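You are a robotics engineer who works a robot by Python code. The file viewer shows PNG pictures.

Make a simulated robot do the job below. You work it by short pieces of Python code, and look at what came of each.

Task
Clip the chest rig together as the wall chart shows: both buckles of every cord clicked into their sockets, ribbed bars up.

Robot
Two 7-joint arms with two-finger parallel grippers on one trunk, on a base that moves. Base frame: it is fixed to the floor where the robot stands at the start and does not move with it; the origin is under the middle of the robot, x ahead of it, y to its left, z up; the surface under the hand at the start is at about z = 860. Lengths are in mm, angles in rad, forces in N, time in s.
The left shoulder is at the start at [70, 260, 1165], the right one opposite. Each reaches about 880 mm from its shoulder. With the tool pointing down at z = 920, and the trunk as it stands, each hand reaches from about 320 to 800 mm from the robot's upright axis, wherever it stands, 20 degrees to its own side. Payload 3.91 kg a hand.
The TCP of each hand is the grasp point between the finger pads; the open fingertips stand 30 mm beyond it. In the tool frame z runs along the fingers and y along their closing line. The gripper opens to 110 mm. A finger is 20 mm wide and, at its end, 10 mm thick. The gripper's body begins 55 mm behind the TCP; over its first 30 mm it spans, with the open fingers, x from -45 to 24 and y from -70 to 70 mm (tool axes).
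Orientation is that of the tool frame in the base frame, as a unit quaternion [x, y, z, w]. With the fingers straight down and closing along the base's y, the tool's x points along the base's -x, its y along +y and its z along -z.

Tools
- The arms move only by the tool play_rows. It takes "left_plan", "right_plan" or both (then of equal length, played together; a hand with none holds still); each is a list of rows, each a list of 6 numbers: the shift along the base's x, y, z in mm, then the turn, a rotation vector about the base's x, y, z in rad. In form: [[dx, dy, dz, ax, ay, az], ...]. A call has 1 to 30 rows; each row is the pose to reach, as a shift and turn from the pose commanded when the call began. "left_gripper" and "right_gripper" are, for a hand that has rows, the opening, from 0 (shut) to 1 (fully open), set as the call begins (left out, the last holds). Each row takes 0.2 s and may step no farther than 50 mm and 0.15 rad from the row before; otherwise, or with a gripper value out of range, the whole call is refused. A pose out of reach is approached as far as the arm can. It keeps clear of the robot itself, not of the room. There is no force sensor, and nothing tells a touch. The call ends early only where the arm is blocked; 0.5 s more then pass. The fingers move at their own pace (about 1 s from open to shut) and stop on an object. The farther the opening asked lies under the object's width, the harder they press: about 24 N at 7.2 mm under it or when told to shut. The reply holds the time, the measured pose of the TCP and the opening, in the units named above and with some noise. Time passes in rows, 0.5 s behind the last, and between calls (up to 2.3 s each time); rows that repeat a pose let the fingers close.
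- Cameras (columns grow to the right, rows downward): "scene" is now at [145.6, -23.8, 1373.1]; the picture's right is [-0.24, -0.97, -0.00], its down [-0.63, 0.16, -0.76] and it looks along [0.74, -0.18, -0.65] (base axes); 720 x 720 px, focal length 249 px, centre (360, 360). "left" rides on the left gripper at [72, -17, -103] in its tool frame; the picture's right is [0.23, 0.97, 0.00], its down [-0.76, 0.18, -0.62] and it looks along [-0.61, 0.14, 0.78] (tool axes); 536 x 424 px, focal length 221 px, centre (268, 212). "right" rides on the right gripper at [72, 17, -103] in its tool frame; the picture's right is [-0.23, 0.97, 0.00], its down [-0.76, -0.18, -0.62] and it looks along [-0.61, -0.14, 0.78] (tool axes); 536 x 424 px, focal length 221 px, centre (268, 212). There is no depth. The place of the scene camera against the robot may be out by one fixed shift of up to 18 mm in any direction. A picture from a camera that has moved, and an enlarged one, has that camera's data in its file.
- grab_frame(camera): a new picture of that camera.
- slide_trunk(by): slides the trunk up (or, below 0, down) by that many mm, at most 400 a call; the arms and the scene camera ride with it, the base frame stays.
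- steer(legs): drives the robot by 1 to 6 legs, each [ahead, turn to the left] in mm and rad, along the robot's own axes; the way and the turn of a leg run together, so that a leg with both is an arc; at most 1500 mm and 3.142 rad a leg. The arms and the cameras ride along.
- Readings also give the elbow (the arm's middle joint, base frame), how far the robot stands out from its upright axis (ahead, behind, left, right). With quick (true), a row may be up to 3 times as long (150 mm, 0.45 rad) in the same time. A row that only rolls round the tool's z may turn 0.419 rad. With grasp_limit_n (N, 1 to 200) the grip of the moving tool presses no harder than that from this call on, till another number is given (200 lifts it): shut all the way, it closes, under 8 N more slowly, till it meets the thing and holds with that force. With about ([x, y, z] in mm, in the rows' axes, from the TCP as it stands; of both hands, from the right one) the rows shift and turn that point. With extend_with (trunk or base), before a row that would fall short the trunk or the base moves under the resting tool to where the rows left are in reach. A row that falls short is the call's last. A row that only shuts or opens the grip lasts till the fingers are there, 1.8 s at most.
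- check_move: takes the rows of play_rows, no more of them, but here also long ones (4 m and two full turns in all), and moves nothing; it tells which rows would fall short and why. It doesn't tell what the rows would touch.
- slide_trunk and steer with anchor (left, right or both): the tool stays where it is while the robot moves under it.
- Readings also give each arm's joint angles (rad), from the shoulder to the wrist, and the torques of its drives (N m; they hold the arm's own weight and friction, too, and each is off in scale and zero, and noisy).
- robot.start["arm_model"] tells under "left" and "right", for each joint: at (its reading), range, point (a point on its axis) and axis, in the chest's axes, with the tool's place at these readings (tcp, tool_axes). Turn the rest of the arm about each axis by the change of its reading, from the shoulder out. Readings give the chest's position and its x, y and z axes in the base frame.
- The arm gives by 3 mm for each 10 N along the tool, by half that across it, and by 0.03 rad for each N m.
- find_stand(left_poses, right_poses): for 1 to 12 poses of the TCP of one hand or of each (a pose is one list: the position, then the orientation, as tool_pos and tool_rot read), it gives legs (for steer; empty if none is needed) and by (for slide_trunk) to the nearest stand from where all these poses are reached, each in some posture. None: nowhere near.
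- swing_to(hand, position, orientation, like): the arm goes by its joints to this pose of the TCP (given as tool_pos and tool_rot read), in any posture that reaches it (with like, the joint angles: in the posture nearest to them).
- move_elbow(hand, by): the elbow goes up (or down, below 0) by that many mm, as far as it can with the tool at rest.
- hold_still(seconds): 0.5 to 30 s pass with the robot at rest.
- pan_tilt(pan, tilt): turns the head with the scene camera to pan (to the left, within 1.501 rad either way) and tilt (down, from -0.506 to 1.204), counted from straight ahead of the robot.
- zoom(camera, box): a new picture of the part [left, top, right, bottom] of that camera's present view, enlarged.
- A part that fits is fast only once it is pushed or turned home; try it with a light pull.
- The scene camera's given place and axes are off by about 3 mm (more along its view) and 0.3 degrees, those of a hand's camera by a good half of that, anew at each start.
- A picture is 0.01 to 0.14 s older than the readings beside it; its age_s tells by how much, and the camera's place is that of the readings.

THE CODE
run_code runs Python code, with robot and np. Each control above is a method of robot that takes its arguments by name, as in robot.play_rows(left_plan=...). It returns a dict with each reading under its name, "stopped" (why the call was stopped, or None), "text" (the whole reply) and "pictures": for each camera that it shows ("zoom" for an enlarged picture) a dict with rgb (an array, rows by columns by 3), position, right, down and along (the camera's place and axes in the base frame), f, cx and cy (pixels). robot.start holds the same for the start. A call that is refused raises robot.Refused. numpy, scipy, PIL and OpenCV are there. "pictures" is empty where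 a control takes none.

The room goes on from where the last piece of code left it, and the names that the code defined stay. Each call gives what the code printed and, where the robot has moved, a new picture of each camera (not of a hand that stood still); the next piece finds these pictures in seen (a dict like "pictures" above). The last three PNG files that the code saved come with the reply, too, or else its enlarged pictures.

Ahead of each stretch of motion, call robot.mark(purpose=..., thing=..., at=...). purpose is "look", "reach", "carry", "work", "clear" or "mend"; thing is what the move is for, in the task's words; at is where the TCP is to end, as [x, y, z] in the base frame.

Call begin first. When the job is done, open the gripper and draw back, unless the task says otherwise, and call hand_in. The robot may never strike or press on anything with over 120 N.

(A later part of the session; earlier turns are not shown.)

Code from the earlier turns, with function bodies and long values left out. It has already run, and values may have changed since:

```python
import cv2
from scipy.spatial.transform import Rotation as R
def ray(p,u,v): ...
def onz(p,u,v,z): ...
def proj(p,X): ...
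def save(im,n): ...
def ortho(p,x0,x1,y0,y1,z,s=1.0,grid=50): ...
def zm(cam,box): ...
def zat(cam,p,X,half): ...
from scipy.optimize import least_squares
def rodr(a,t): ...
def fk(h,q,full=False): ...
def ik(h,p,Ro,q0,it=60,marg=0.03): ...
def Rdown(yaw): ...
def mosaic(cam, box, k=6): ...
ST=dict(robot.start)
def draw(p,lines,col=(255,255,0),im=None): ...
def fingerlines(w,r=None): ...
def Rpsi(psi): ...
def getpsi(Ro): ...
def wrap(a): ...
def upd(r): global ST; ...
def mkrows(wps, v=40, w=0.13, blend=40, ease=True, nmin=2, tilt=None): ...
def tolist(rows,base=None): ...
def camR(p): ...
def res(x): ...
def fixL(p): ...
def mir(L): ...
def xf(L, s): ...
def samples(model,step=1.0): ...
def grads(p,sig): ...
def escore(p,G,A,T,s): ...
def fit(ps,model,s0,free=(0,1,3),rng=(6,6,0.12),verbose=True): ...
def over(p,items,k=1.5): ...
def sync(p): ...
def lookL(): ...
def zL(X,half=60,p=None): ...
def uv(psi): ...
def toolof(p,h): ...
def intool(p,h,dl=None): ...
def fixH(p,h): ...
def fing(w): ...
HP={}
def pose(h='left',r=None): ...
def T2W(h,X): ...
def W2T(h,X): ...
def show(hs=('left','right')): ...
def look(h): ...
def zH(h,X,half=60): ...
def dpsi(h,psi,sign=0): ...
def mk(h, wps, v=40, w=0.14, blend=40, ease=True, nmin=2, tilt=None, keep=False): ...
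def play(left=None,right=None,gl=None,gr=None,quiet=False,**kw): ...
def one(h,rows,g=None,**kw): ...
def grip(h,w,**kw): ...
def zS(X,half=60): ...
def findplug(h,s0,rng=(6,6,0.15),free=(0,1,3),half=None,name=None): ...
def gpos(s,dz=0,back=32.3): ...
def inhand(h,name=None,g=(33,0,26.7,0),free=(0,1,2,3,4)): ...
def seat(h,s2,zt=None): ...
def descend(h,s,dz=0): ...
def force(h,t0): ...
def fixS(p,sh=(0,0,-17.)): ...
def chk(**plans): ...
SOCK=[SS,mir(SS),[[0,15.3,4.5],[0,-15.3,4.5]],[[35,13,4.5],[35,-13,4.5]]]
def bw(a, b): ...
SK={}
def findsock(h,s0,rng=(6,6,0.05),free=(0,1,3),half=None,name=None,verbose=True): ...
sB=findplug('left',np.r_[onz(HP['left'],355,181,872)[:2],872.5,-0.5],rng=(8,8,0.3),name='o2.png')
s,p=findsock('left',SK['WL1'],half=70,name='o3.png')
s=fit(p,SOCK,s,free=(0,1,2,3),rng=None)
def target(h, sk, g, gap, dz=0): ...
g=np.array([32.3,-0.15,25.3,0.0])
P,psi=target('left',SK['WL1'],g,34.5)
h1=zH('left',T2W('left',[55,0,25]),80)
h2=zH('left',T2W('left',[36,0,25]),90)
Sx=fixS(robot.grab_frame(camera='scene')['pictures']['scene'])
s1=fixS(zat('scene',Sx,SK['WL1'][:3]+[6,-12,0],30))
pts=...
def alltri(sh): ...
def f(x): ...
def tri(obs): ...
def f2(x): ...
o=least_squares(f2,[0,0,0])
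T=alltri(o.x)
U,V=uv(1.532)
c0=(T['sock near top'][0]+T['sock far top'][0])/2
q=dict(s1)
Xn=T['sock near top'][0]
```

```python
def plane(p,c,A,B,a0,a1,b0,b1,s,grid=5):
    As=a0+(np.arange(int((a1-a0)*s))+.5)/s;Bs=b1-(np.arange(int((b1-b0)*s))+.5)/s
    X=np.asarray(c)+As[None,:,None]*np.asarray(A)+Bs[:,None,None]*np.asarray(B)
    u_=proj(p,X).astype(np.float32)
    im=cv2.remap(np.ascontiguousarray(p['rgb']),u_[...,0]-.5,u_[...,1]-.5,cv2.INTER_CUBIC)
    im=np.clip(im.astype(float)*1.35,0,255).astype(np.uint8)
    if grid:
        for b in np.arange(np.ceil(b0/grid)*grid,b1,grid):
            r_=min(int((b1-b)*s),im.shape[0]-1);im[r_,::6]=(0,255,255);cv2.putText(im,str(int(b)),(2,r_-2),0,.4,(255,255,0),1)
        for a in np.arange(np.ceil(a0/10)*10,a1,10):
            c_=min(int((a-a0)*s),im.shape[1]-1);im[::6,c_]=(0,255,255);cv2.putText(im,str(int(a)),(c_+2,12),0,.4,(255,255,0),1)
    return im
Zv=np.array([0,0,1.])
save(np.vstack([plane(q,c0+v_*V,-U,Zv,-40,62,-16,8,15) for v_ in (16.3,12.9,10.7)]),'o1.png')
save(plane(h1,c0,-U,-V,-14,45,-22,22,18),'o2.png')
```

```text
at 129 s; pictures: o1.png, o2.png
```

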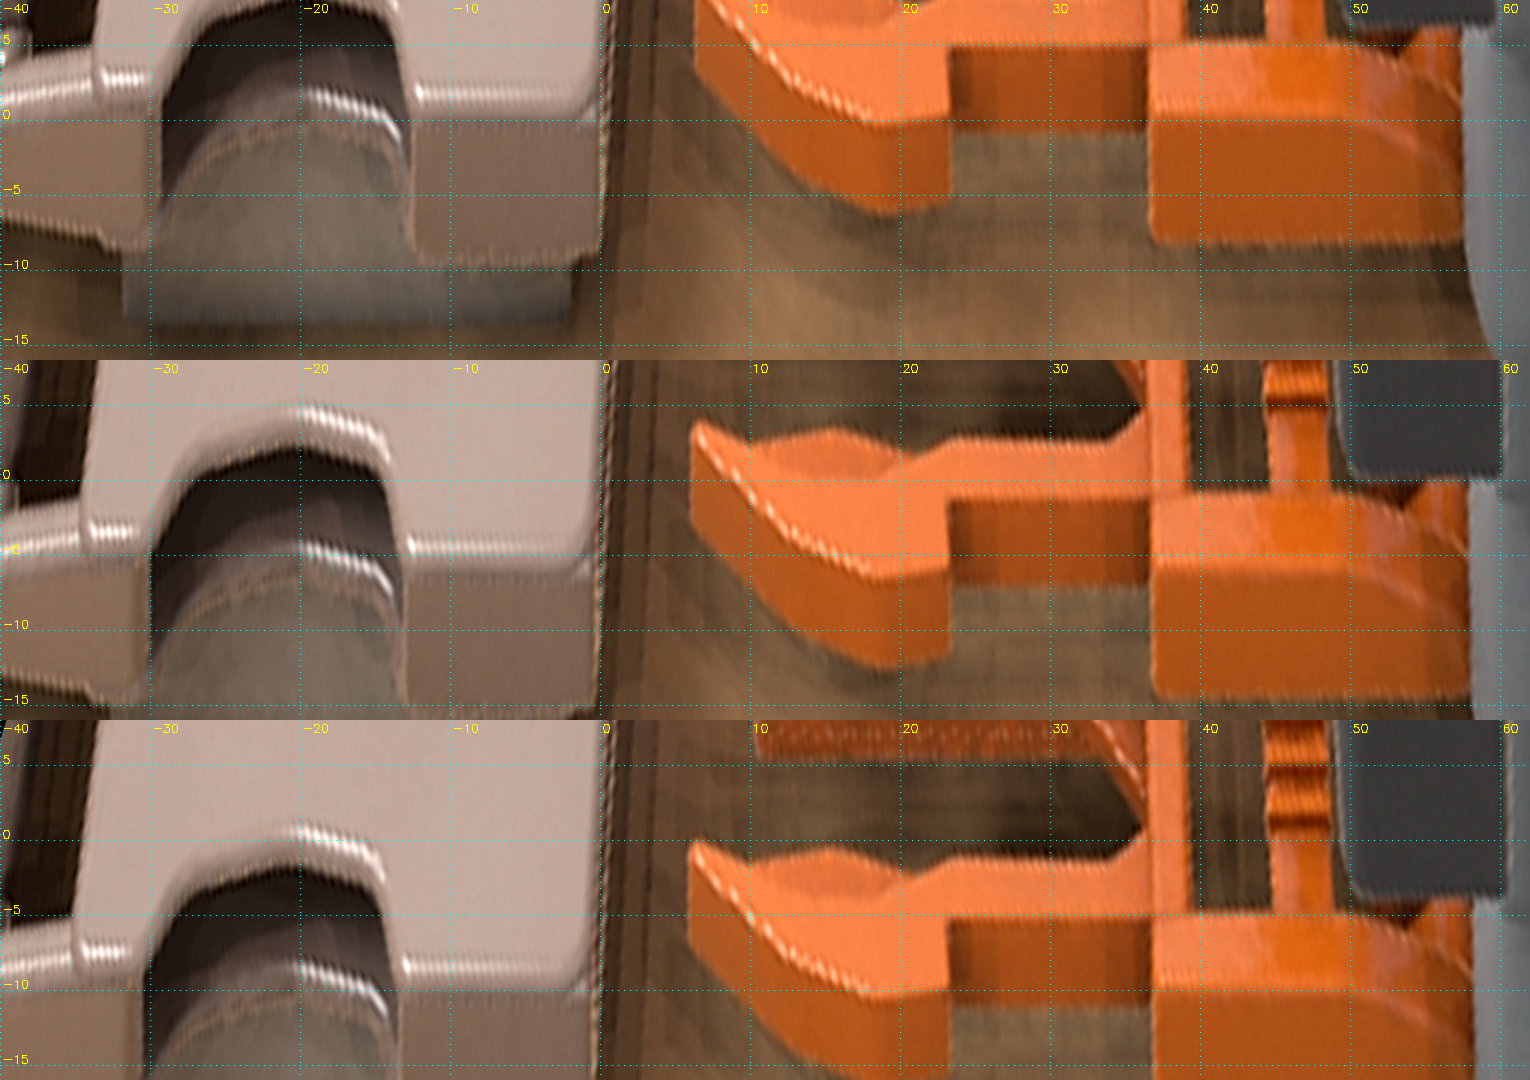

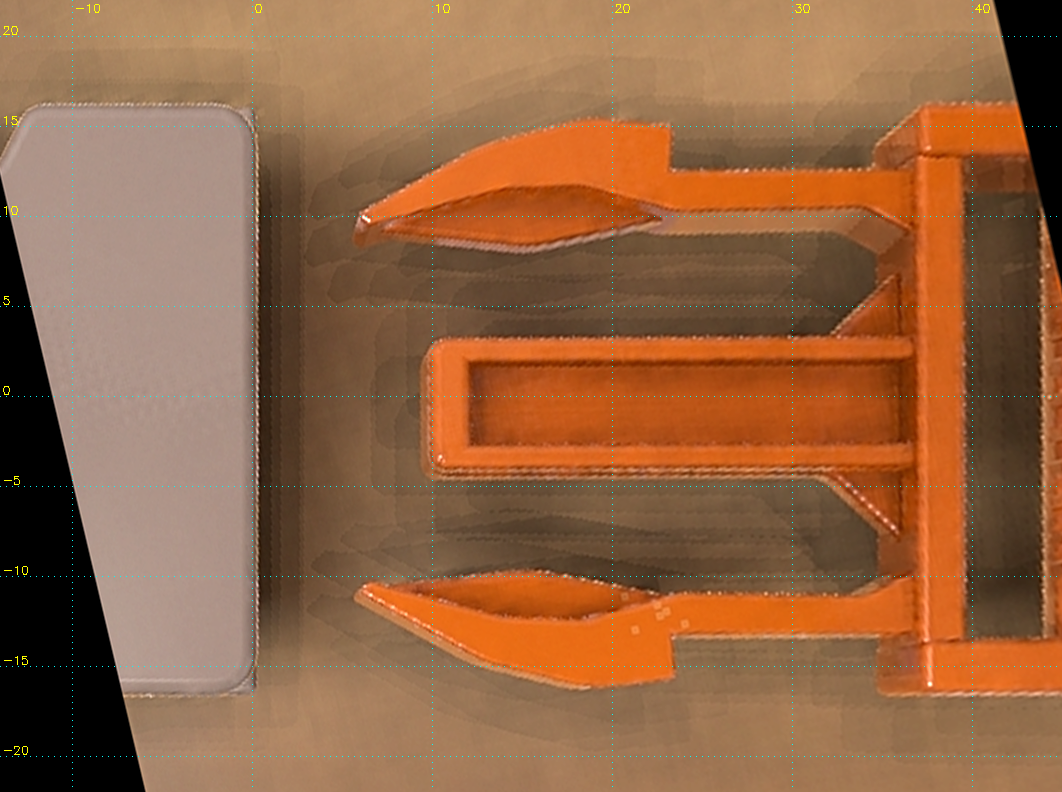

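```python
robot.mark(purpose='work',thing='click the orange buckle into the left wing socket',at=list(target('left',SK['WL1'],g,0)[0]))
def lin(h,d,v=3.0):
    n=max(1,int(np.ceil(np.linalg.norm(d)/v)));return [(np.array(d,float)*(i+1)/n,R.identity()) for i in range(n)]
def tq(h): return np.array(ST[h+'_joint torques'])
t0=tq('left')
one('left',lin('left',9.5*U+[0,0,-0.3]))
print('F',force('left',t0));look('left')
h3=zH('left',T2W('left',[50,0,25]),85);s2_=fixS(zat('scene',Sx,SK['WL1'][:3]+[6,-12,0],30),np.array([0,0,-17])+o.x)
save(np.vstack([plane(h3,c0,-U,-V,-24,62,-22,22,12),plane(s2_,c0+16.3*V,-U,Zv,-24,62,-16,12,12)]),'o1.png')
```

```text
t 130.2
L [ 426.5 -597.3  918.8] psi 1.531 tilt [ 0.006 -0.003] w 20.8 q [ 2.   -0.09 -2.03  1.97 -0.95  0.22  2.29] tq [22.1  5.2  4.4 -4.4 -0.4 -0.3 -0.1] elb [ 502. -407. 1309.]
F [-0.321  1.208  2.571]
at 130 s; pictures: scene, left, o1.png
```

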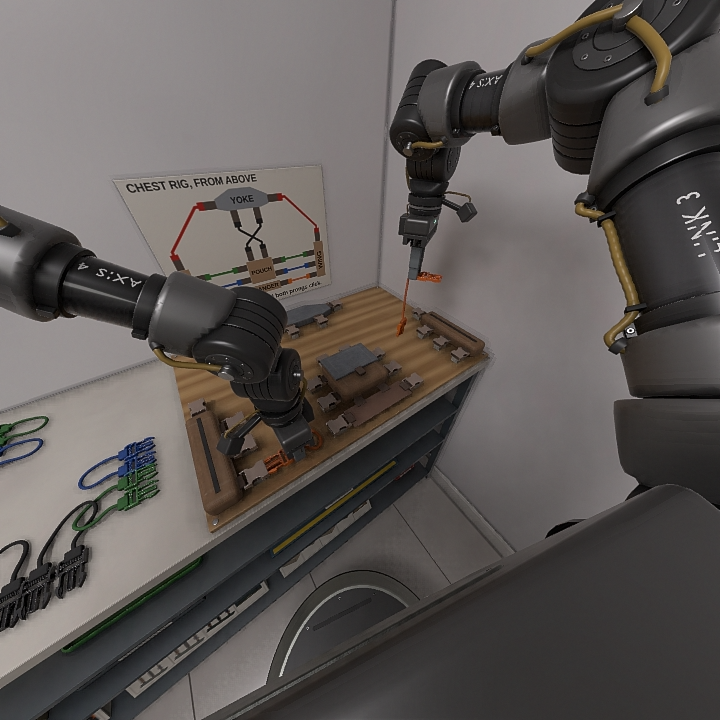

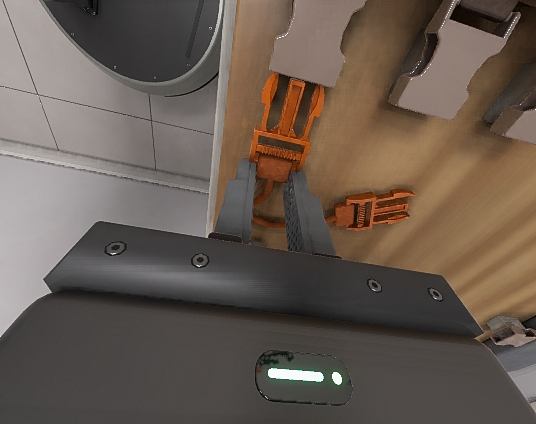

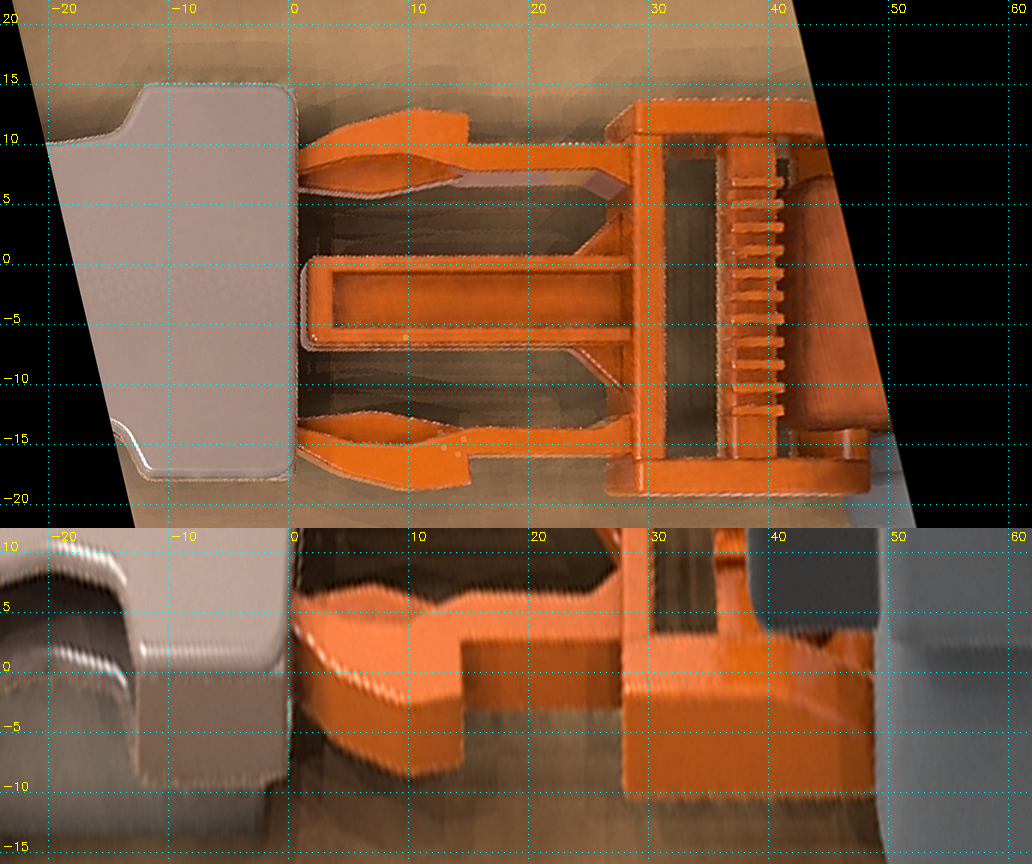

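```python
ims=[]
for k,d in enumerate((8*U-1.2*V,8*U,8*U)):
    one('left',lin('left',d,4),quiet=True);F=force('left',t0);print(pose('left')[0],'F',F)
    look('left');h3=zH('left',T2W('left',[50,0,25]),85);ims.append(plane(h3,c0,-U,-V,-24,46,-22,22,7))
    if F@U>28:break
save(np.hstack(ims),'o1.png')
```

```text
[ 427.9 -589.6  919.2] F [-0.482  4.891  2.31 ]
[ 428.2 -580.9  918.9] F [-0.364  4.876  3.849]
[ 429.1 -572.8  920.5] F [0.877 4.155 0.881]
at 133 s; pictures: scene, left, o1.png
```

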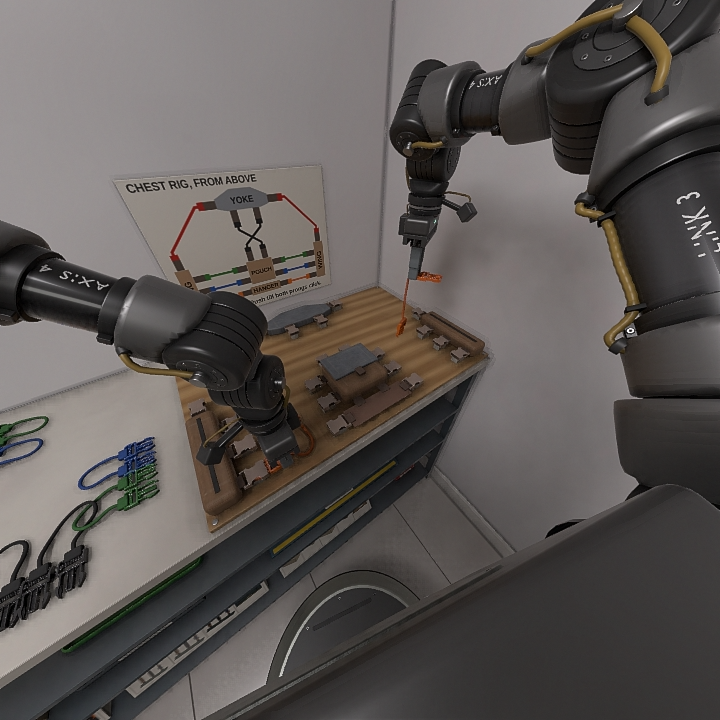

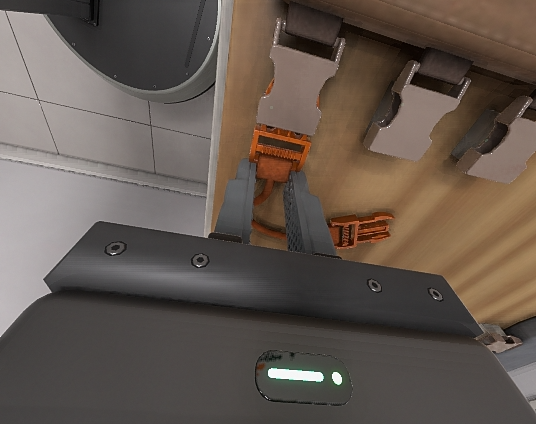

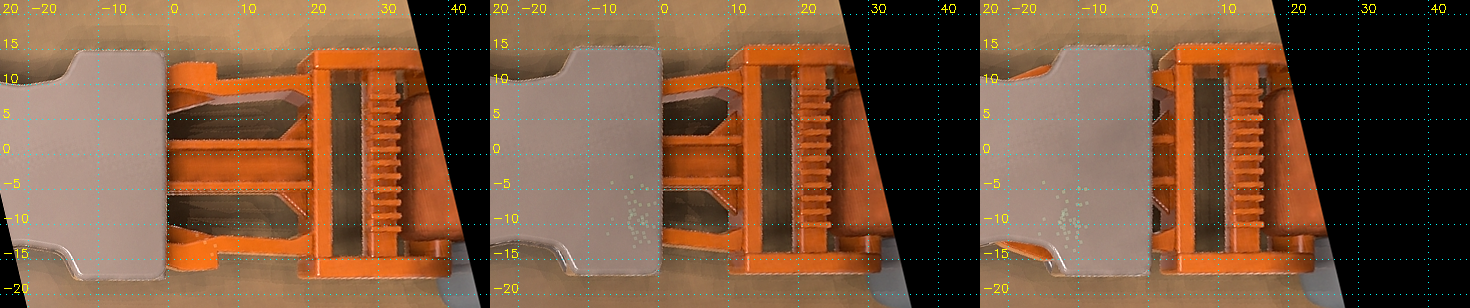

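```python
ims=[]
for d in (5*U,-4.5*U):
    one('left',lin('left',d,3),quiet=True);F=force('left',t0);print(pose('left')[0],'F',F)
    look('left');h3=zH('left',T2W('left',[38,0,25]),85);ims.append(plane(h3,c0,-U,-V,-38,32,-22,22,11))
    if len(ims)==1: hin=h3;sin_=fixS(zat('scene',Sx,SK['WL1'][:3]+[6,-12,0],30),np.array([0,0,-17])+o.x);print(pose('left'))
save(np.hstack(ims),'o1.png')
```

```text
[ 428.3 -569.2  918.7] F [-3.058  8.021  5.084]
(array([ 428.56, -568.92,  919.27]), array([[ 0.036,  0.999, -0.001],
       [ 0.999, -0.036, -0.008],
       [-0.008, -0.001, -1.   ]]))
[ 428.4 -569.4  918.5] F [-0.08  -0.773  4.156]
at 135 s; pictures: scene, left, o1.png
```

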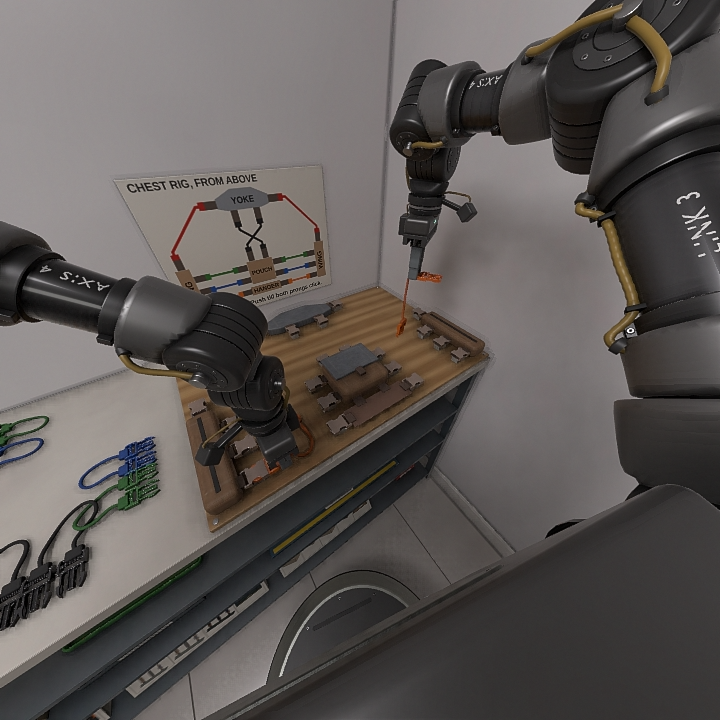

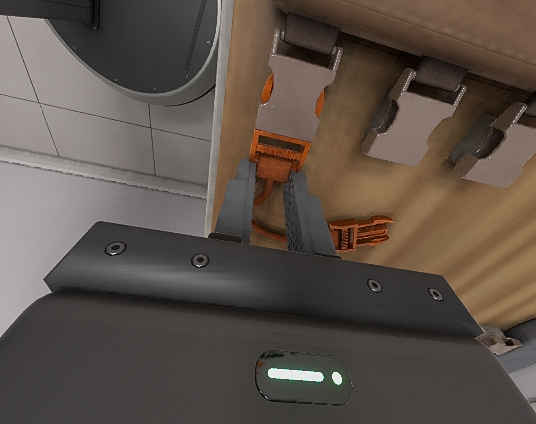

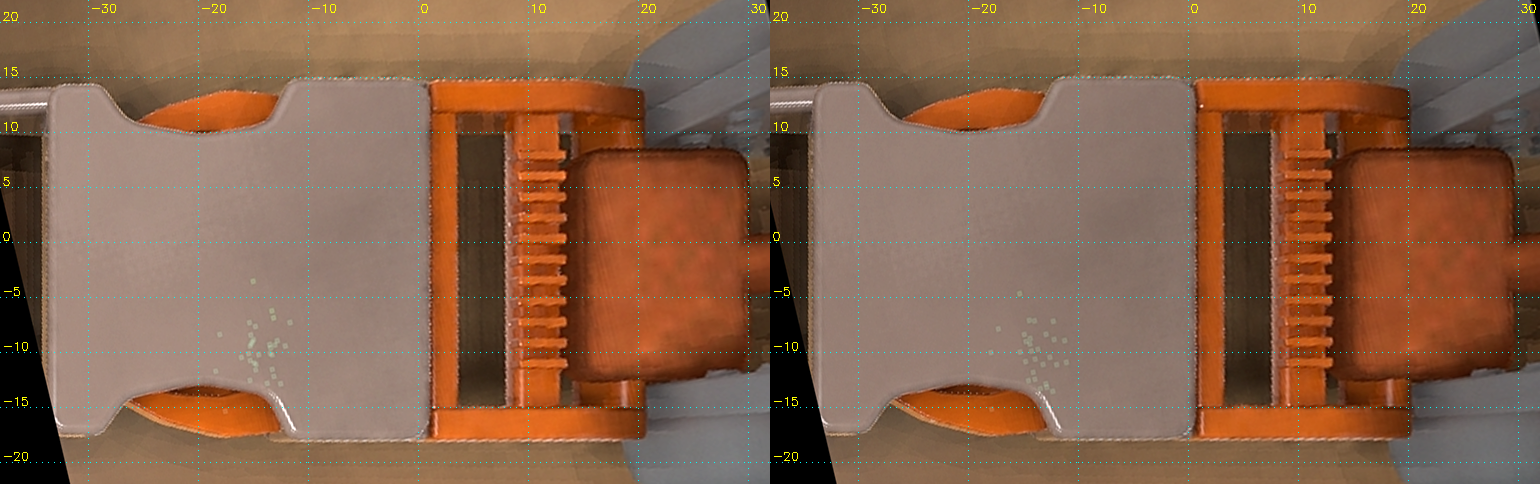

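```python
one('left',lin('left',-3*U,3),quiet=True);print(pose('left')[0],'F',force('left',t0))
# walls: polyline (u,v), top heights, bottom height, side (+1: outward normal is to the left of the line's direction)
def W_(pl,top,bot,side): 
    pl=np.array(pl,float);return (pl,np.broadcast_to(np.array(top,float),len(pl)).copy(),bot,side)
def both(w): return [w,(w[0]*[1,-1],w[1],w[2],-w[3])]
PW=both(W_([[30.7,10.45],[25.7,13.1],[21,15.0],[17.8,15.6],[13.8,15.4],[13.8,12.95],[1,12.95]],3.0,-3.0,-1))+both(W_([[13,10.7],[3.5,10.7]],3.0,-3.0,1))\
 +both(W_([[-0.3,16.35],[-11,16.35],[-16,16.35],[-20.5,16.35]],[4.4,4.4,3.0,0.5],-4.4,-1))+both(W_([[-2.9,13.5],[-7.5,13.5]],4.5,None,1))\
 +both(W_([[26.3,3.65],[6,3.65]],2.8,-2.8,-1))+[W_([[27.1,2.8],[27.1,-2.8]],2.8,-2.8,1),W_([[0,13],[0,-13]],4.4,None,1),W_([[-2.6,13],[-2.6,-13]],4.4,None,-1)]\
 +both(W_([[-22,10.9],[-28.5,10.9]],2.8,None,-1))+both(W_([[-30,9],[-30,3.5]],2.8,None,-1))
SW=both(W_([[11.5,16.35],[0.3,16.35]],4.5,-4.7,-1))+both(W_([[34,15.7],[29.8,15.8]],4.5,-4.7,-1))+both(W_([[29.3,15.2],[26.5,12.6],[23.5,11.9],[20,11.6],[17,11.9],[14.2,12.7],[12.2,15.7]],4.6,None,-1))\
 +[W_([[0,-14.5],[0,14.5]],4.6,None,1),W_([[34.7,13],[34.7,-13]],4.6,None,1)]
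def edges(Wl,s,cam,flip=False):
    s=np.r_[s,np.zeros(6-len(s))];M=R.from_euler('ZYX',[s[3],-s[4],s[5]]).as_matrix();c=(np.array(cam)-s[:3])@M
    if flip:c=c*[1,-1,-1]
    out=[]
    for pl,top,bot,side in Wl:
        for i in range(len(pl)-1):
            a,b=pl[i],pl[i+1];t=(b-a)/np.linalg.norm(b-a);n=side*np.array([-t[1],t[0]])
            facing=(c[:2]-(a+b)/2)@n/abs(c[2])
            if facing<=0 or bot is None: out.append([[*a,top[i]],[*b,top[i+1]]])
            else:
                out.append([[*a,bot],[*b,bot]])
                if facing>0.12: out.append([[*a,top[i]],[*b,top[i+1]]])
    if flip: out=[[[a,-b,-c_] for a,b,c_ in L] for L in out]
    return out
def clipE(E,umax): return [L for L in E if max(L[0][0],L[1][0])<=umax]
for nm,p in(('pre',h2),('seated',hin)):
    s0=np.r_[T2W('left',[32.3,0,25])*0+[430,-573 if nm=='pre' else -536.8,894.5],1.532]
    E=edges(PW,s0,p['position']);E=E if nm=='pre' else clipE(E,-0.1)
    s=fit(p,E,s0,rng=(2.5,2.5,0),verbose=False);s=fit(p,E,s,free=(0,1,2,3),rng=None)
    if nm=='pre': s=fit(p,E,s,free=(0,1,2,3,4),rng=None);im0=over(p,[(E,s)],1.5)
    else: sp=s;Ep=E
for nm,p in(('pre',h1),('in3',h3),('seated',hin)):
    s0=SK['WL1'];E=edges(SW,s0,p['position']);s=fit(p,E,s0,rng=(2.5,2.5,0),verbose=False);s=fit(p,E,s,free=(0,1,2,3),rng=None)
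save(np.hstack([im0,over(hin,[(Ep,sp),(E,s)],1.5)]),'o1.png')
look('left');s0=np.r_[onz(HP['left'],358,232,880)[:2],878,0.3];p=zH('left',s0[:3],65)
E=edges(PW,s0,p['position']);sB=fit(p,E,s0,rng=(8,8,0.25));E=edges(PW,sB,p['position']);sB=fit(p,E,sB,free=(0,1,2,3),rng=None);save(over(p,[(E,sB)],1.5),'o2.png')
```

```text
[ 428.3 -569.7  918.4] F [ 0.058 -7.937  3.331]
fit [ 429.867 -573.36   893.819    1.534    0.       0.   ] score 0.941
fit [ 429.829 -573.26   893.959    1.535    0.013    0.   ] score 0.942
fit [ 429.82  -537.478  893.454    1.534    0.       0.   ] score 0.992
fit [ 431.408 -536.49   893.576    1.533    0.       0.   ] score 0.537
fit [ 429.586 -536.156  895.847    1.531    0.       0.   ] score 1.107
fit [ 429.468 -536.472  895.921    1.533    0.       0.   ] score 1.100
fit [ 514.771 -615.755  878.       0.423    0.       0.   ] score 0.824
fit [ 515.522 -616.533  876.996    0.421    0.       0.   ] score 0.822
at 136 s; pictures: scene, o1.png, o2.png
```

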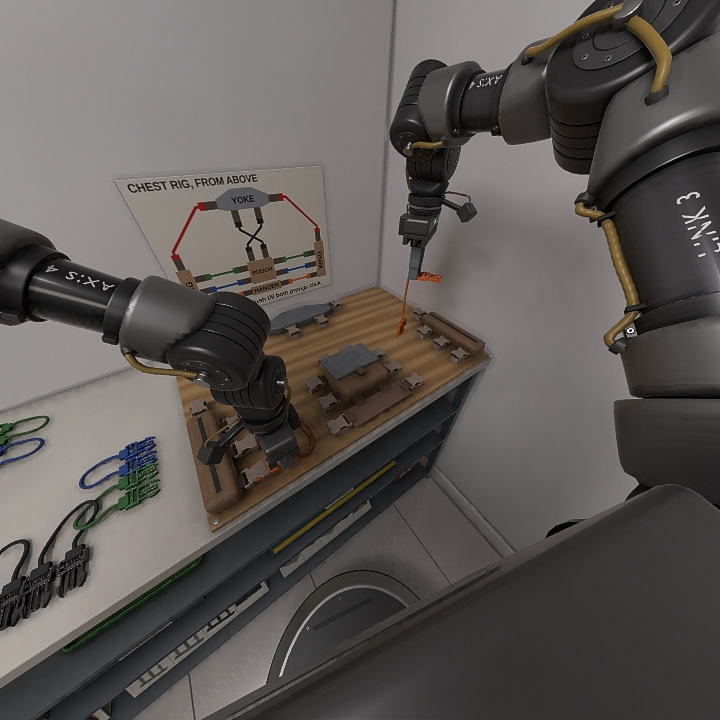

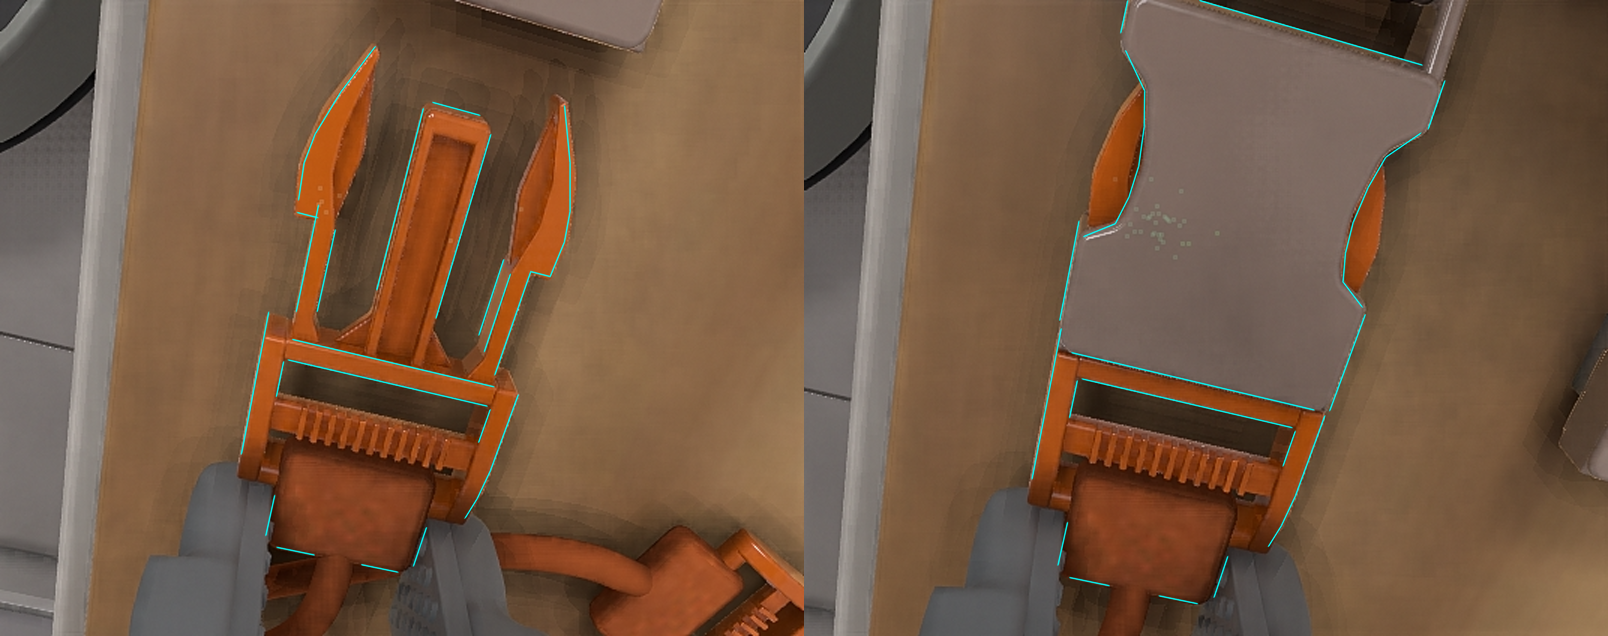

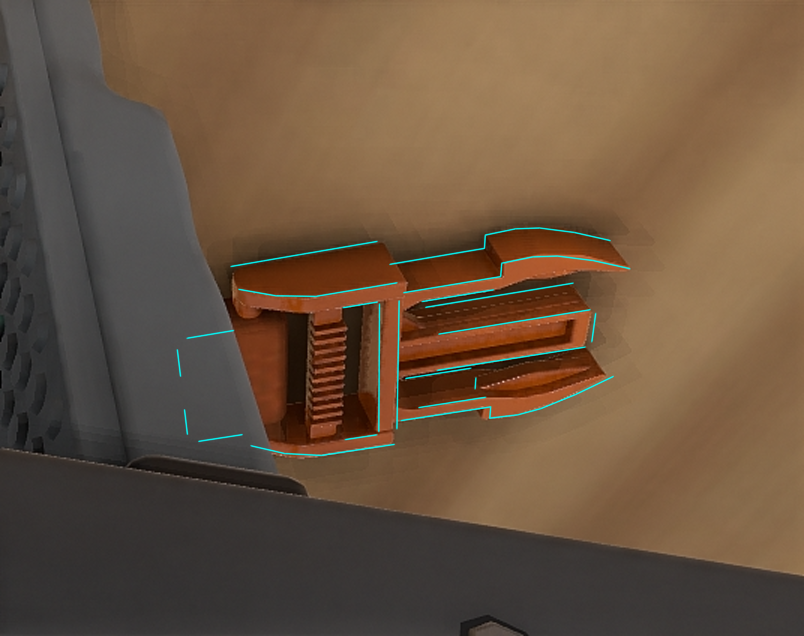

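```python
SW0=SW
SW=[(w[0]*1.016,w[1],w[2],w[3]) for w in SW0]
ZS=893.5;ZB=877.0
for k in SK: SK[k][2]=ZS
def fitW(p,Wl,s0,rng,free=(0,1,3),umax=None,flip=False):
    def E_(s):
        E=edges(Wl,s,p['position'],flip);return E if umax is None else clipE(E,umax)
    s=np.array(s0,float)
    if rng is not None: s=fit(p,E_(s),s,rng=rng,verbose=False)
    E=E_(s);s=fit(p,E,s,free=free,rng=None,verbose=False)
    A,T=samples(E);k=p['f']/((s[:3]-p['position'])@p['along'])
    return s,E,escore(p,grads(p,max(.2*k,.8)),A,T,s)
def findplug(h,s0,rng=(6,6,0.15),free=(0,1,3),half=None,name=None):
    s0=np.array(s0,float);d=(s0[:3]-HP[h]['position'])@HP[h]['along']
    p=zH(h,s0[:3],half or max(45,221*62/d))
    s,E,sc=fitW(p,PW,s0,rng,free);sz,_,sc2=fitW(p,PW,s,None,(0,1,2,3,4,5))
    print('buckle',s[:4],'score %.2f'%sc,'| free: z %.1f pitch %.2f roll %.2f score %.2f'%(sz[2],sz[4],sz[5],sc2))
    global LASTIM;LASTIM=over(p,[(E,s)],1.2)
    if name: save(LASTIM,name)
    return s[:4]
def inhand(h,name=None,g=(32.5,0,25.8,0)):
    look(h);p=intool(zH(h,T2W(h,[36,0,25]),90),h)
    s,E,sc=fitW(p,PW,g,(2.5,2.5,0.05),(0,1,2,3),flip=True);s5,_,sc5=fitW(p,PW,s,None,(0,1,2,3,4),flip=True)
    print(h,'in hand',s[:4],'score %.2f'%sc,'| with pitch: z %.1f pitch %.3f score %.2f'%(s5[2],s5[4],sc5))
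    global LASTIM;LASTIM=over(p,[(E,s)],1.2)
    if name: save(LASTIM,name)
    return s5
def descend(h,s,dz=0):
    G=gpos(s,dz,35.0);d=dpsi(h,s[3])
    one(h,mk(h,[[G[0],G[1],G[2]+20,d,14],[*G,d,9]],blend=8),quiet=True)
    look(h);p=zH(h,s[:3],90);s2,E,sc=fitW(p,PW,s,(2.5,2.5,0.05))
    print('at bottom, buckle in tool',W2T(h,s2[:3]),'dpsi %.3f'%wrap(s2[3]-getpsi(pose(h)[1])),'z',pose(h)[0][2],'score %.2f'%sc)
    return s2,over(p,[(E,s2),([T2W(h,L) for L in fing(ST[h+'_grip_width'])],None)],1.2)
def take(h,s,name=None):
    s2,im=descend(h,s)
    if name: save(im,name)
    t=W2T(h,s2[:3]);assert abs(t[1])<3 and 31.5<t[0]<38.5 and t[2]<29.5,'not beside the tab'
    seat(h,s2);g=inhand(h);print('grip z',pose(h)[0][2]-s[2])
    if name: save(np.hstack([im,LASTIM]),name)
    return g
sB=np.r_[515.5,-616.5,ZB,0.42]
robot.mark(purpose='reach',thing='second buckle of the left orange cord',at=list(gpos(sB)))
grip('left',29,quiet=True);look('left')
p0=pose('left')[0];G=gpos(sB,45,35)
rl=mk('left',[[p0[0],p0[1]-3,950,0,18],[*G[:2],950,dpsi('left',sB[3])],[*G,dpsi('left',sB[3])]],blend=18)
if chk(left=rl): play(rl)
look('left');sB=findplug('left',sB,name='o1.png')
```

```text
12 every row is in reach
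t 140.7
L [ 483.4 -632.7  950.1] psi 0.423 tilt [-0.002  0.002] w 28.7 q [ 2.1  -0.14 -2.15  1.74 -0.85  0.42  1.02] tq [22.9  5.7  2.9 -5.5 -0.3 -0.4 -0.1] elb [ 481. -419. 1337.]
buckle [ 516.754 -617.962  877.       0.375] score 1.02 | free: z 877.2 pitch -0.03 roll -0.01 score 1.04
at 141 s; pictures: scene, left, o1.png
```

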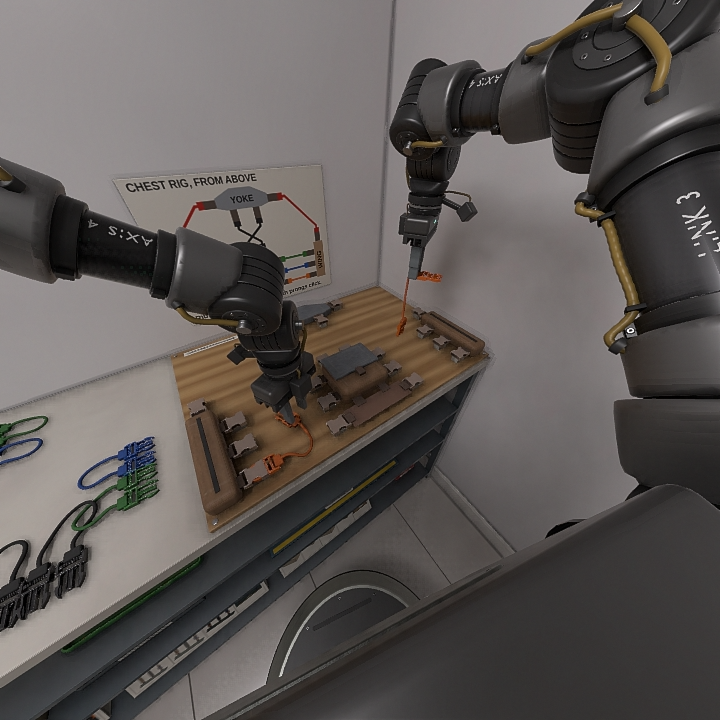

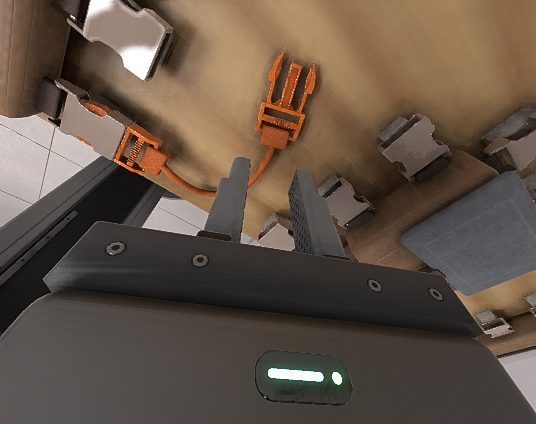

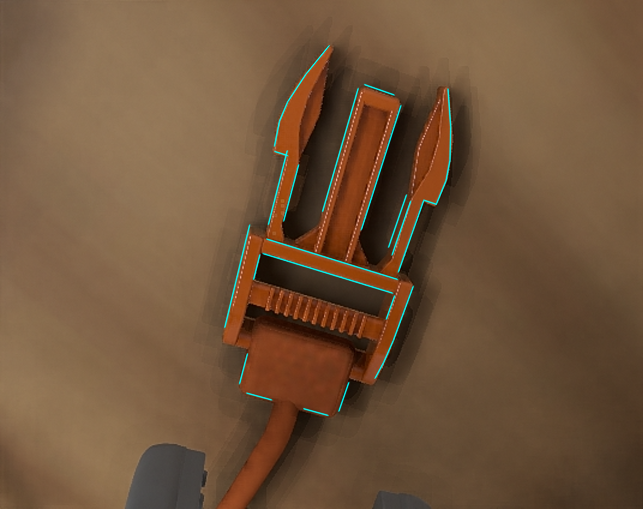

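```python
gL=take('left',sB,'o1.png')
robot.mark(purpose='carry',thing='second orange buckle to the hanger\'s left socket',at=list(target('left',SK['PL1'],gL,38)[0]))
P,psi=target('left',SK['PL1'],gL,38);p0=pose('left')[0];d=dpsi('left',psi)
rl=mk('left',[[p0[0]-2,p0[1]+6,925,-0.1,12],[460,-603,930,d*0.6],[P[0]+3,P[1],924,d],[*P,d,6]],v=20,blend=14)
if chk(left=rl): play(rl)
def gauge(h,nm,name=None,rng=(4,4,0.0)):
    # buckle and socket from the same hand camera pose; returns both and the offset in the socket's axes
    look(h);pw=zH(h,T2W(h,[36,0,25]),90);ps=zH(h,T2W(h,[66,0,25]),80)
    g,E,sc=fitW(intool(pw,h),PW,[32.5,0,25.8,0],(2.5,2.5,0.05),(0,1,2,3),flip=True)
    g5,_,sc5=fitW(intool(pw,h),PW,g,None,(0,1,2,3,4),flip=True)
    s,Es,ss=fitW(ps,SW,np.r_[SK[nm][:2],ZS,SK[nm][3]],rng,(0,1,3));sz,_,_=fitW(ps,SW,s,None,(0,1,2))
    s[3]=SK[nm][3];U,V=uv(s[3])
    sh=T2W(h,g[:3]);tip=T2W(h,xf([[31,0,0]],g)[0]);yaw=wrap(getpsi(pose(h)[1])-g[3]-s[3])
    print('%s: g %s (%.2f) pitch %.3f | socket %s (%.2f) z by size %.1f | tip along %.1f side %.1f up %.1f yaw %.3f | tcp z %.1f/%.1f'%(nm,np.round(g[:4],2),sc,g5[4],np.round(s[:2],1),ss,sz[2],(tip-s[:3])@U,(tip-s[:3])@V,tip[2]-s[2],yaw,pose(h)[0][2],RD[h][2]))
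    global LASTIM;LASTIM=np.hstack([over(intool(pw,h),[(E,g)],1.2),over(ps,[(Es,s)],1.2)])
    if name: save(LASTIM,name)
    return g[:4],s[:4],tip
RD={h:np.array(ST[h+'_tool_pos']) for h in('left','right')}
def upd(r):
    global ST
    ST=dict(ST); ST.update({k:v for k,v in r.items() if k not in('pictures','text')})
    for h in RD:
        if h+'_tool_pos' in r: RD[h]=np.array(r[h+'_tool_pos'])
    return r
g,s,tip=gauge('left','PL1','o2.png')
Sx=fixS(robot.grab_frame(camera='scene')['pictures']['scene']);save(zat('scene',Sx,s[:3],35)['rgb'],'o3.png')
```

```text
at bottom, buckle in tool [35.141 -0.299 26.878] dpsi -0.006 z 903.86 score 1.05
gripped w 20.9
left in hand [32.786 -0.088 24.098  0.003] score 1.08 | with pitch: z 24.4 pitch 0.010 score 1.09
grip z 24.960000000000036
18 every row is in reach
t 147.6
L [ 424.2 -603.4  920.3] psi -1.602 tilt [-0.004 -0.004] w 20.9 q [ 2.09 -0.15 -2.13  1.96 -0.8   0.26 -0.81] tq [21.   5.4  2.9 -4.7 -0.4 -0.4 -0.1] elb [ 481. -426. 1332.]
PL1: g [32.22 -0.22 25.93 -0.02] (0.99) pitch 0.039 | socket [ 422.1 -672.9] (0.65) z by size 893.1 | tip along -5.8 side -1.0 up -0.6 yaw 0.034 | tcp z 919.1/920.3
at 148 s; pictures: scene, left, o1.png, o2.png, o3.png
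```

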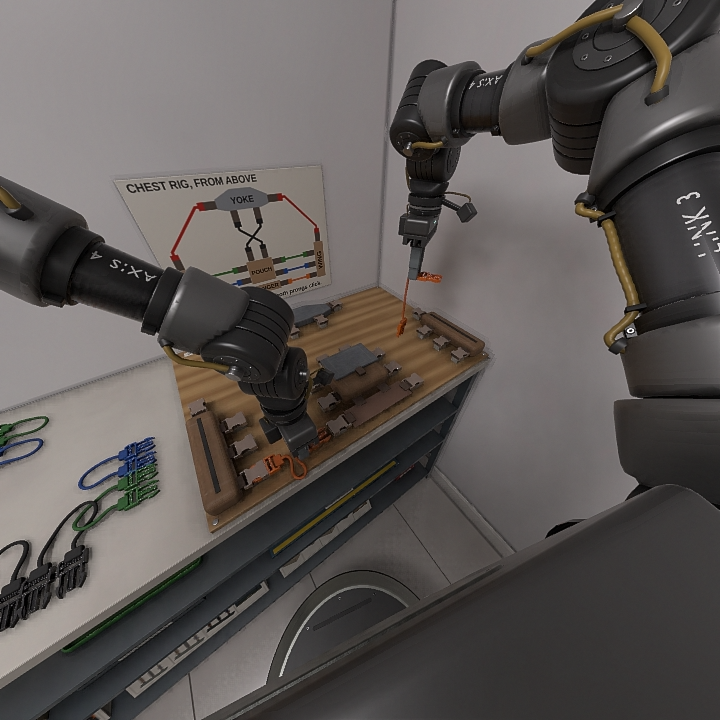

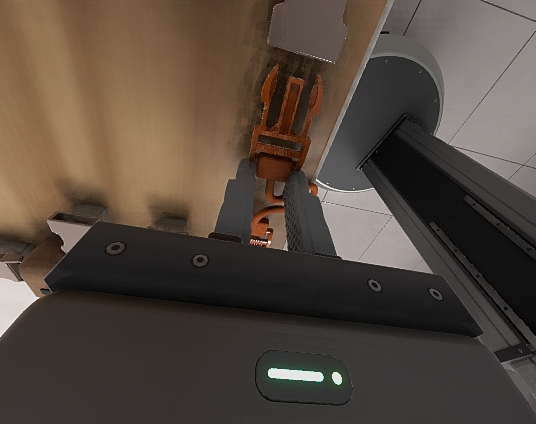

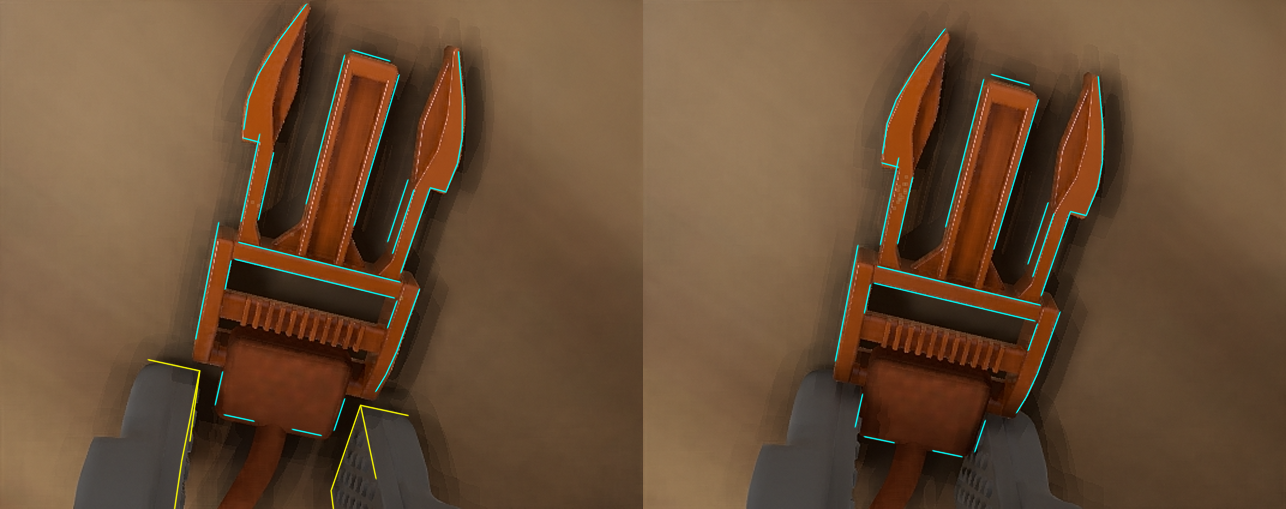

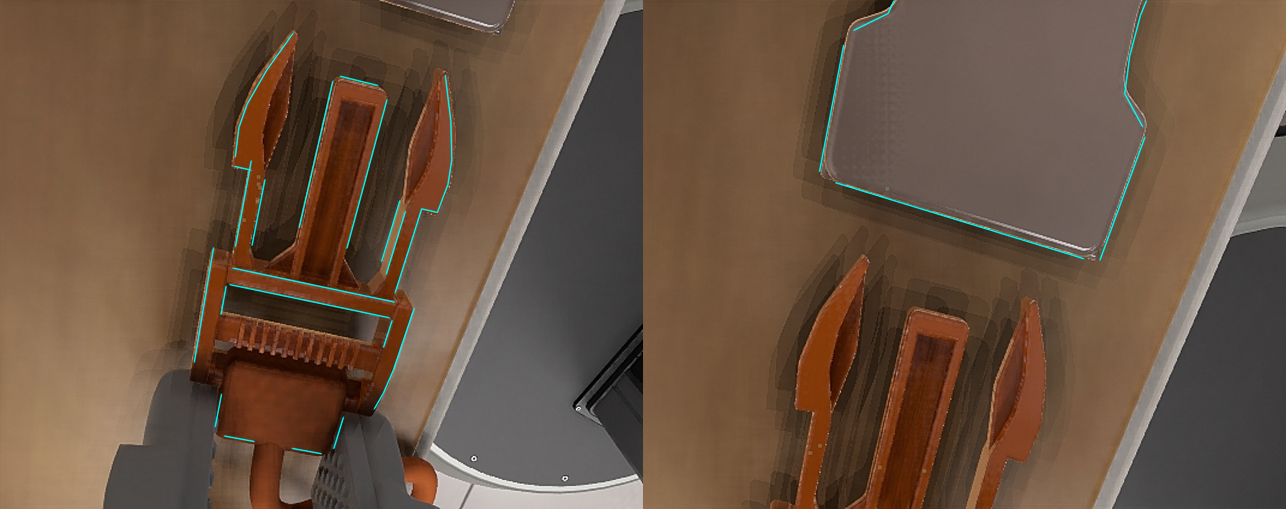

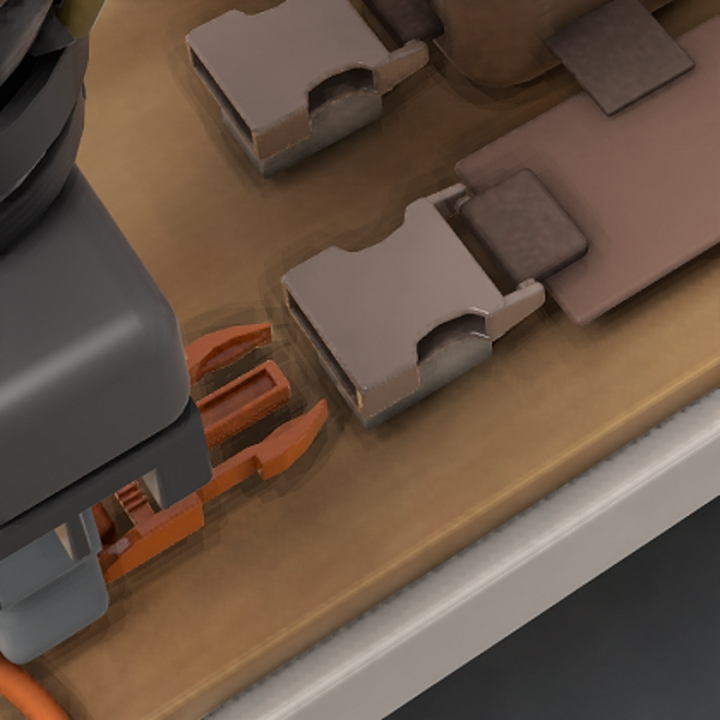

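```python
def gauge2(h,g,s,name=None,umin=8):
    # height of the prongs against the socket, from the scene camera
    Sx=fixS(robot.grab_frame(camera='scene')['pictures']['scene'],SSH)
    U,V=uv(s[3]);p=fixS(zat('scene',Sx,s[:3]-3*U,24),SSH)
    a,Es,sa=fitW(p,SW,s,(6,6,0),(0,1));q=dict(p);q['position']=p['position']+(s[:3]-a[:3])
    cam=HP[h]['position'];sh=T2W(h,g[:3]);psi=getpsi(pose(h)[1])-g[3]
    mid=sh+22*uv(psi)[0];rd=(mid-cam)/(mid-cam)[2]
    E=[L for L in edges(PW,np.r_[sh,psi],q['position']) if max(L[0][0],L[1][0])>=umin];A,T=samples(E,0.5);m=A[:,0]>=umin;A,T=A[m],T[m]
    k=q['f']/((sh-q['position'])@q['along']);G=grads(q,max(.2*k,.8));dzs=np.arange(-5,5.01,0.1)
    sc=np.array([escore(q,G,A,T,np.r_[sh+rd*dz,psi]) for dz in dzs]);dz=dzs[sc.argmax()]
    up=sh[2]+dz-s[2];print('   scene: socket score %.2f shift %s, prongs up %.1f (score %.2f, median %.2f)'%(sa,np.round((s[:3]-a[:3])[:2],1),up,sc.max(),np.median(sc)))
    global LASTIM;LASTIM=over(q,[(Es,s),(E,np.r_[sh+rd*dz,psi])],1)
    if name: save(LASTIM,name)
    return up,sc.max()
SSH=np.array([-1,-3,-21.])
up=gauge2('left',g,s,'o1.png')
```

```text
scene: socket score 1.10 shift [-3.9 -2.8], prongs up -0.2 (score 0.69, median 0.44)
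at 148 s; pictures: o1.png
```

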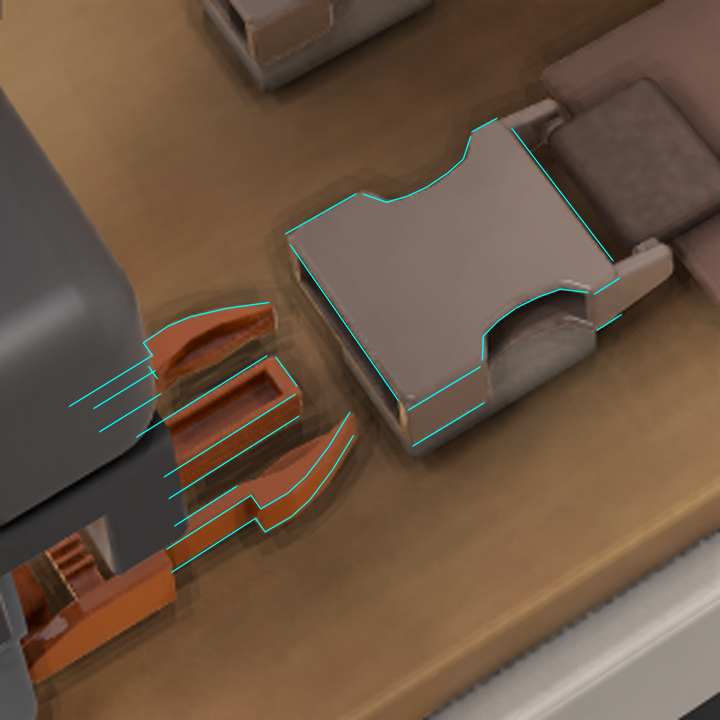

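```python
def engage(h,nm,g,s,up,name=None):
    U,V=uv(s[3]);P,psi=target(h,s,g,26.5);p0=pose(h)[0];d=P-p0;d[2]=-up;dp=dpsi(h,psi);Rz=R.from_euler('z',dp)
    al=d@U;lat=d-al*U;t0=tq(h)
    rows=[(lat+max(al-8,0)*U,Rz),(lat+max(al-6,0)*U,Rz),(lat+(al-3)*U,Rz),(d,Rz)]
    one(h,rows,quiet=True);F=force(h,t0)
    look(h);pw=zH(h,T2W(h,[45,0,25]),90)
    s2,Es,_=fitW(pw,SW,s,(2.5,2.5,0),(0,1))
    g2,E,sc=fitW(intool(pw,h),PW,g,(1.25,1.25,0.05),(0,1,3),umax=26,flip=True)
    sh=T2W(h,g2[:3]);rem=(s2[:3]-sh)@U;side=(sh-s2[:3])@V;yaw=wrap(getpsi(pose(h)[1])-g2[3]-s[3])
    print('   engaged: left to go %.1f side %.1f yaw %.3f force along %.1f up %.1f'%(rem,side,yaw,F@U,F[2]))
    global LASTIM;LASTIM=over(pw,[(Es,s2),([T2W(h,xf(L,g2)) for L in E],None)],1.2)
    if name: save(LASTIM,name)
    return rem,side,yaw,t0,s2[:4]
def home(h,nm,s,rem,side,yaw,t0,name=None,extra=4.0):
    U,V=uv(s[3]);L=rem+extra;n=int(np.ceil(L/5));Rz=R.from_euler('z',-0.7*yaw)
    lat=(-side+0.7*yaw*32.5)*V
    one(h,[(lat*min(1,(i+1)/2)+U*L*(i+1)/n,Rz) for i in range(n)],quiet=True);F1=force(h,t0)@U;p1=RD[h].copy()
    one(h,lin(h,-(extra+3.5)*U,4),quiet=True);F2=force(h,t0)@U
    look(h);pw=zH(h,T2W(h,[40,0,25]),85);s2,_,_=fitW(pw,SW,s,(2.5,2.5,0),(0,1))
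    print('   %s: press %.1f N, pull %.1f N, came back %.1f mm; tcp z %.1f'%(nm,F1,F2,(p1-RD[h])@U,RD[h][2]))
    global LASTIM;LASTIM=plane(pw,s2[:3]+[0,0,4.5],-U,-V,-38,32,-22,22,9,grid=0);DONE[nm]=LASTIM
    if name: save(LASTIM,name)
    SK[nm][:2]=s2[:2]
    return F2
DONE={}
robot.mark(purpose='work',thing='click the orange buckle into the hanger\'s left socket',at=list(target('left',s,g,0)[0]))
e=engage('left','PL1',g,s,up[0],'o1.png')
if e[0]<29: home('left','PL1',e[4],*e[:4],'o2.png')
```

```text
engaged: left to go 30.7 side 1.1 yaw -0.008 force along 6.7 up 2.2
at 149 s; pictures: scene, left, o1.png
```

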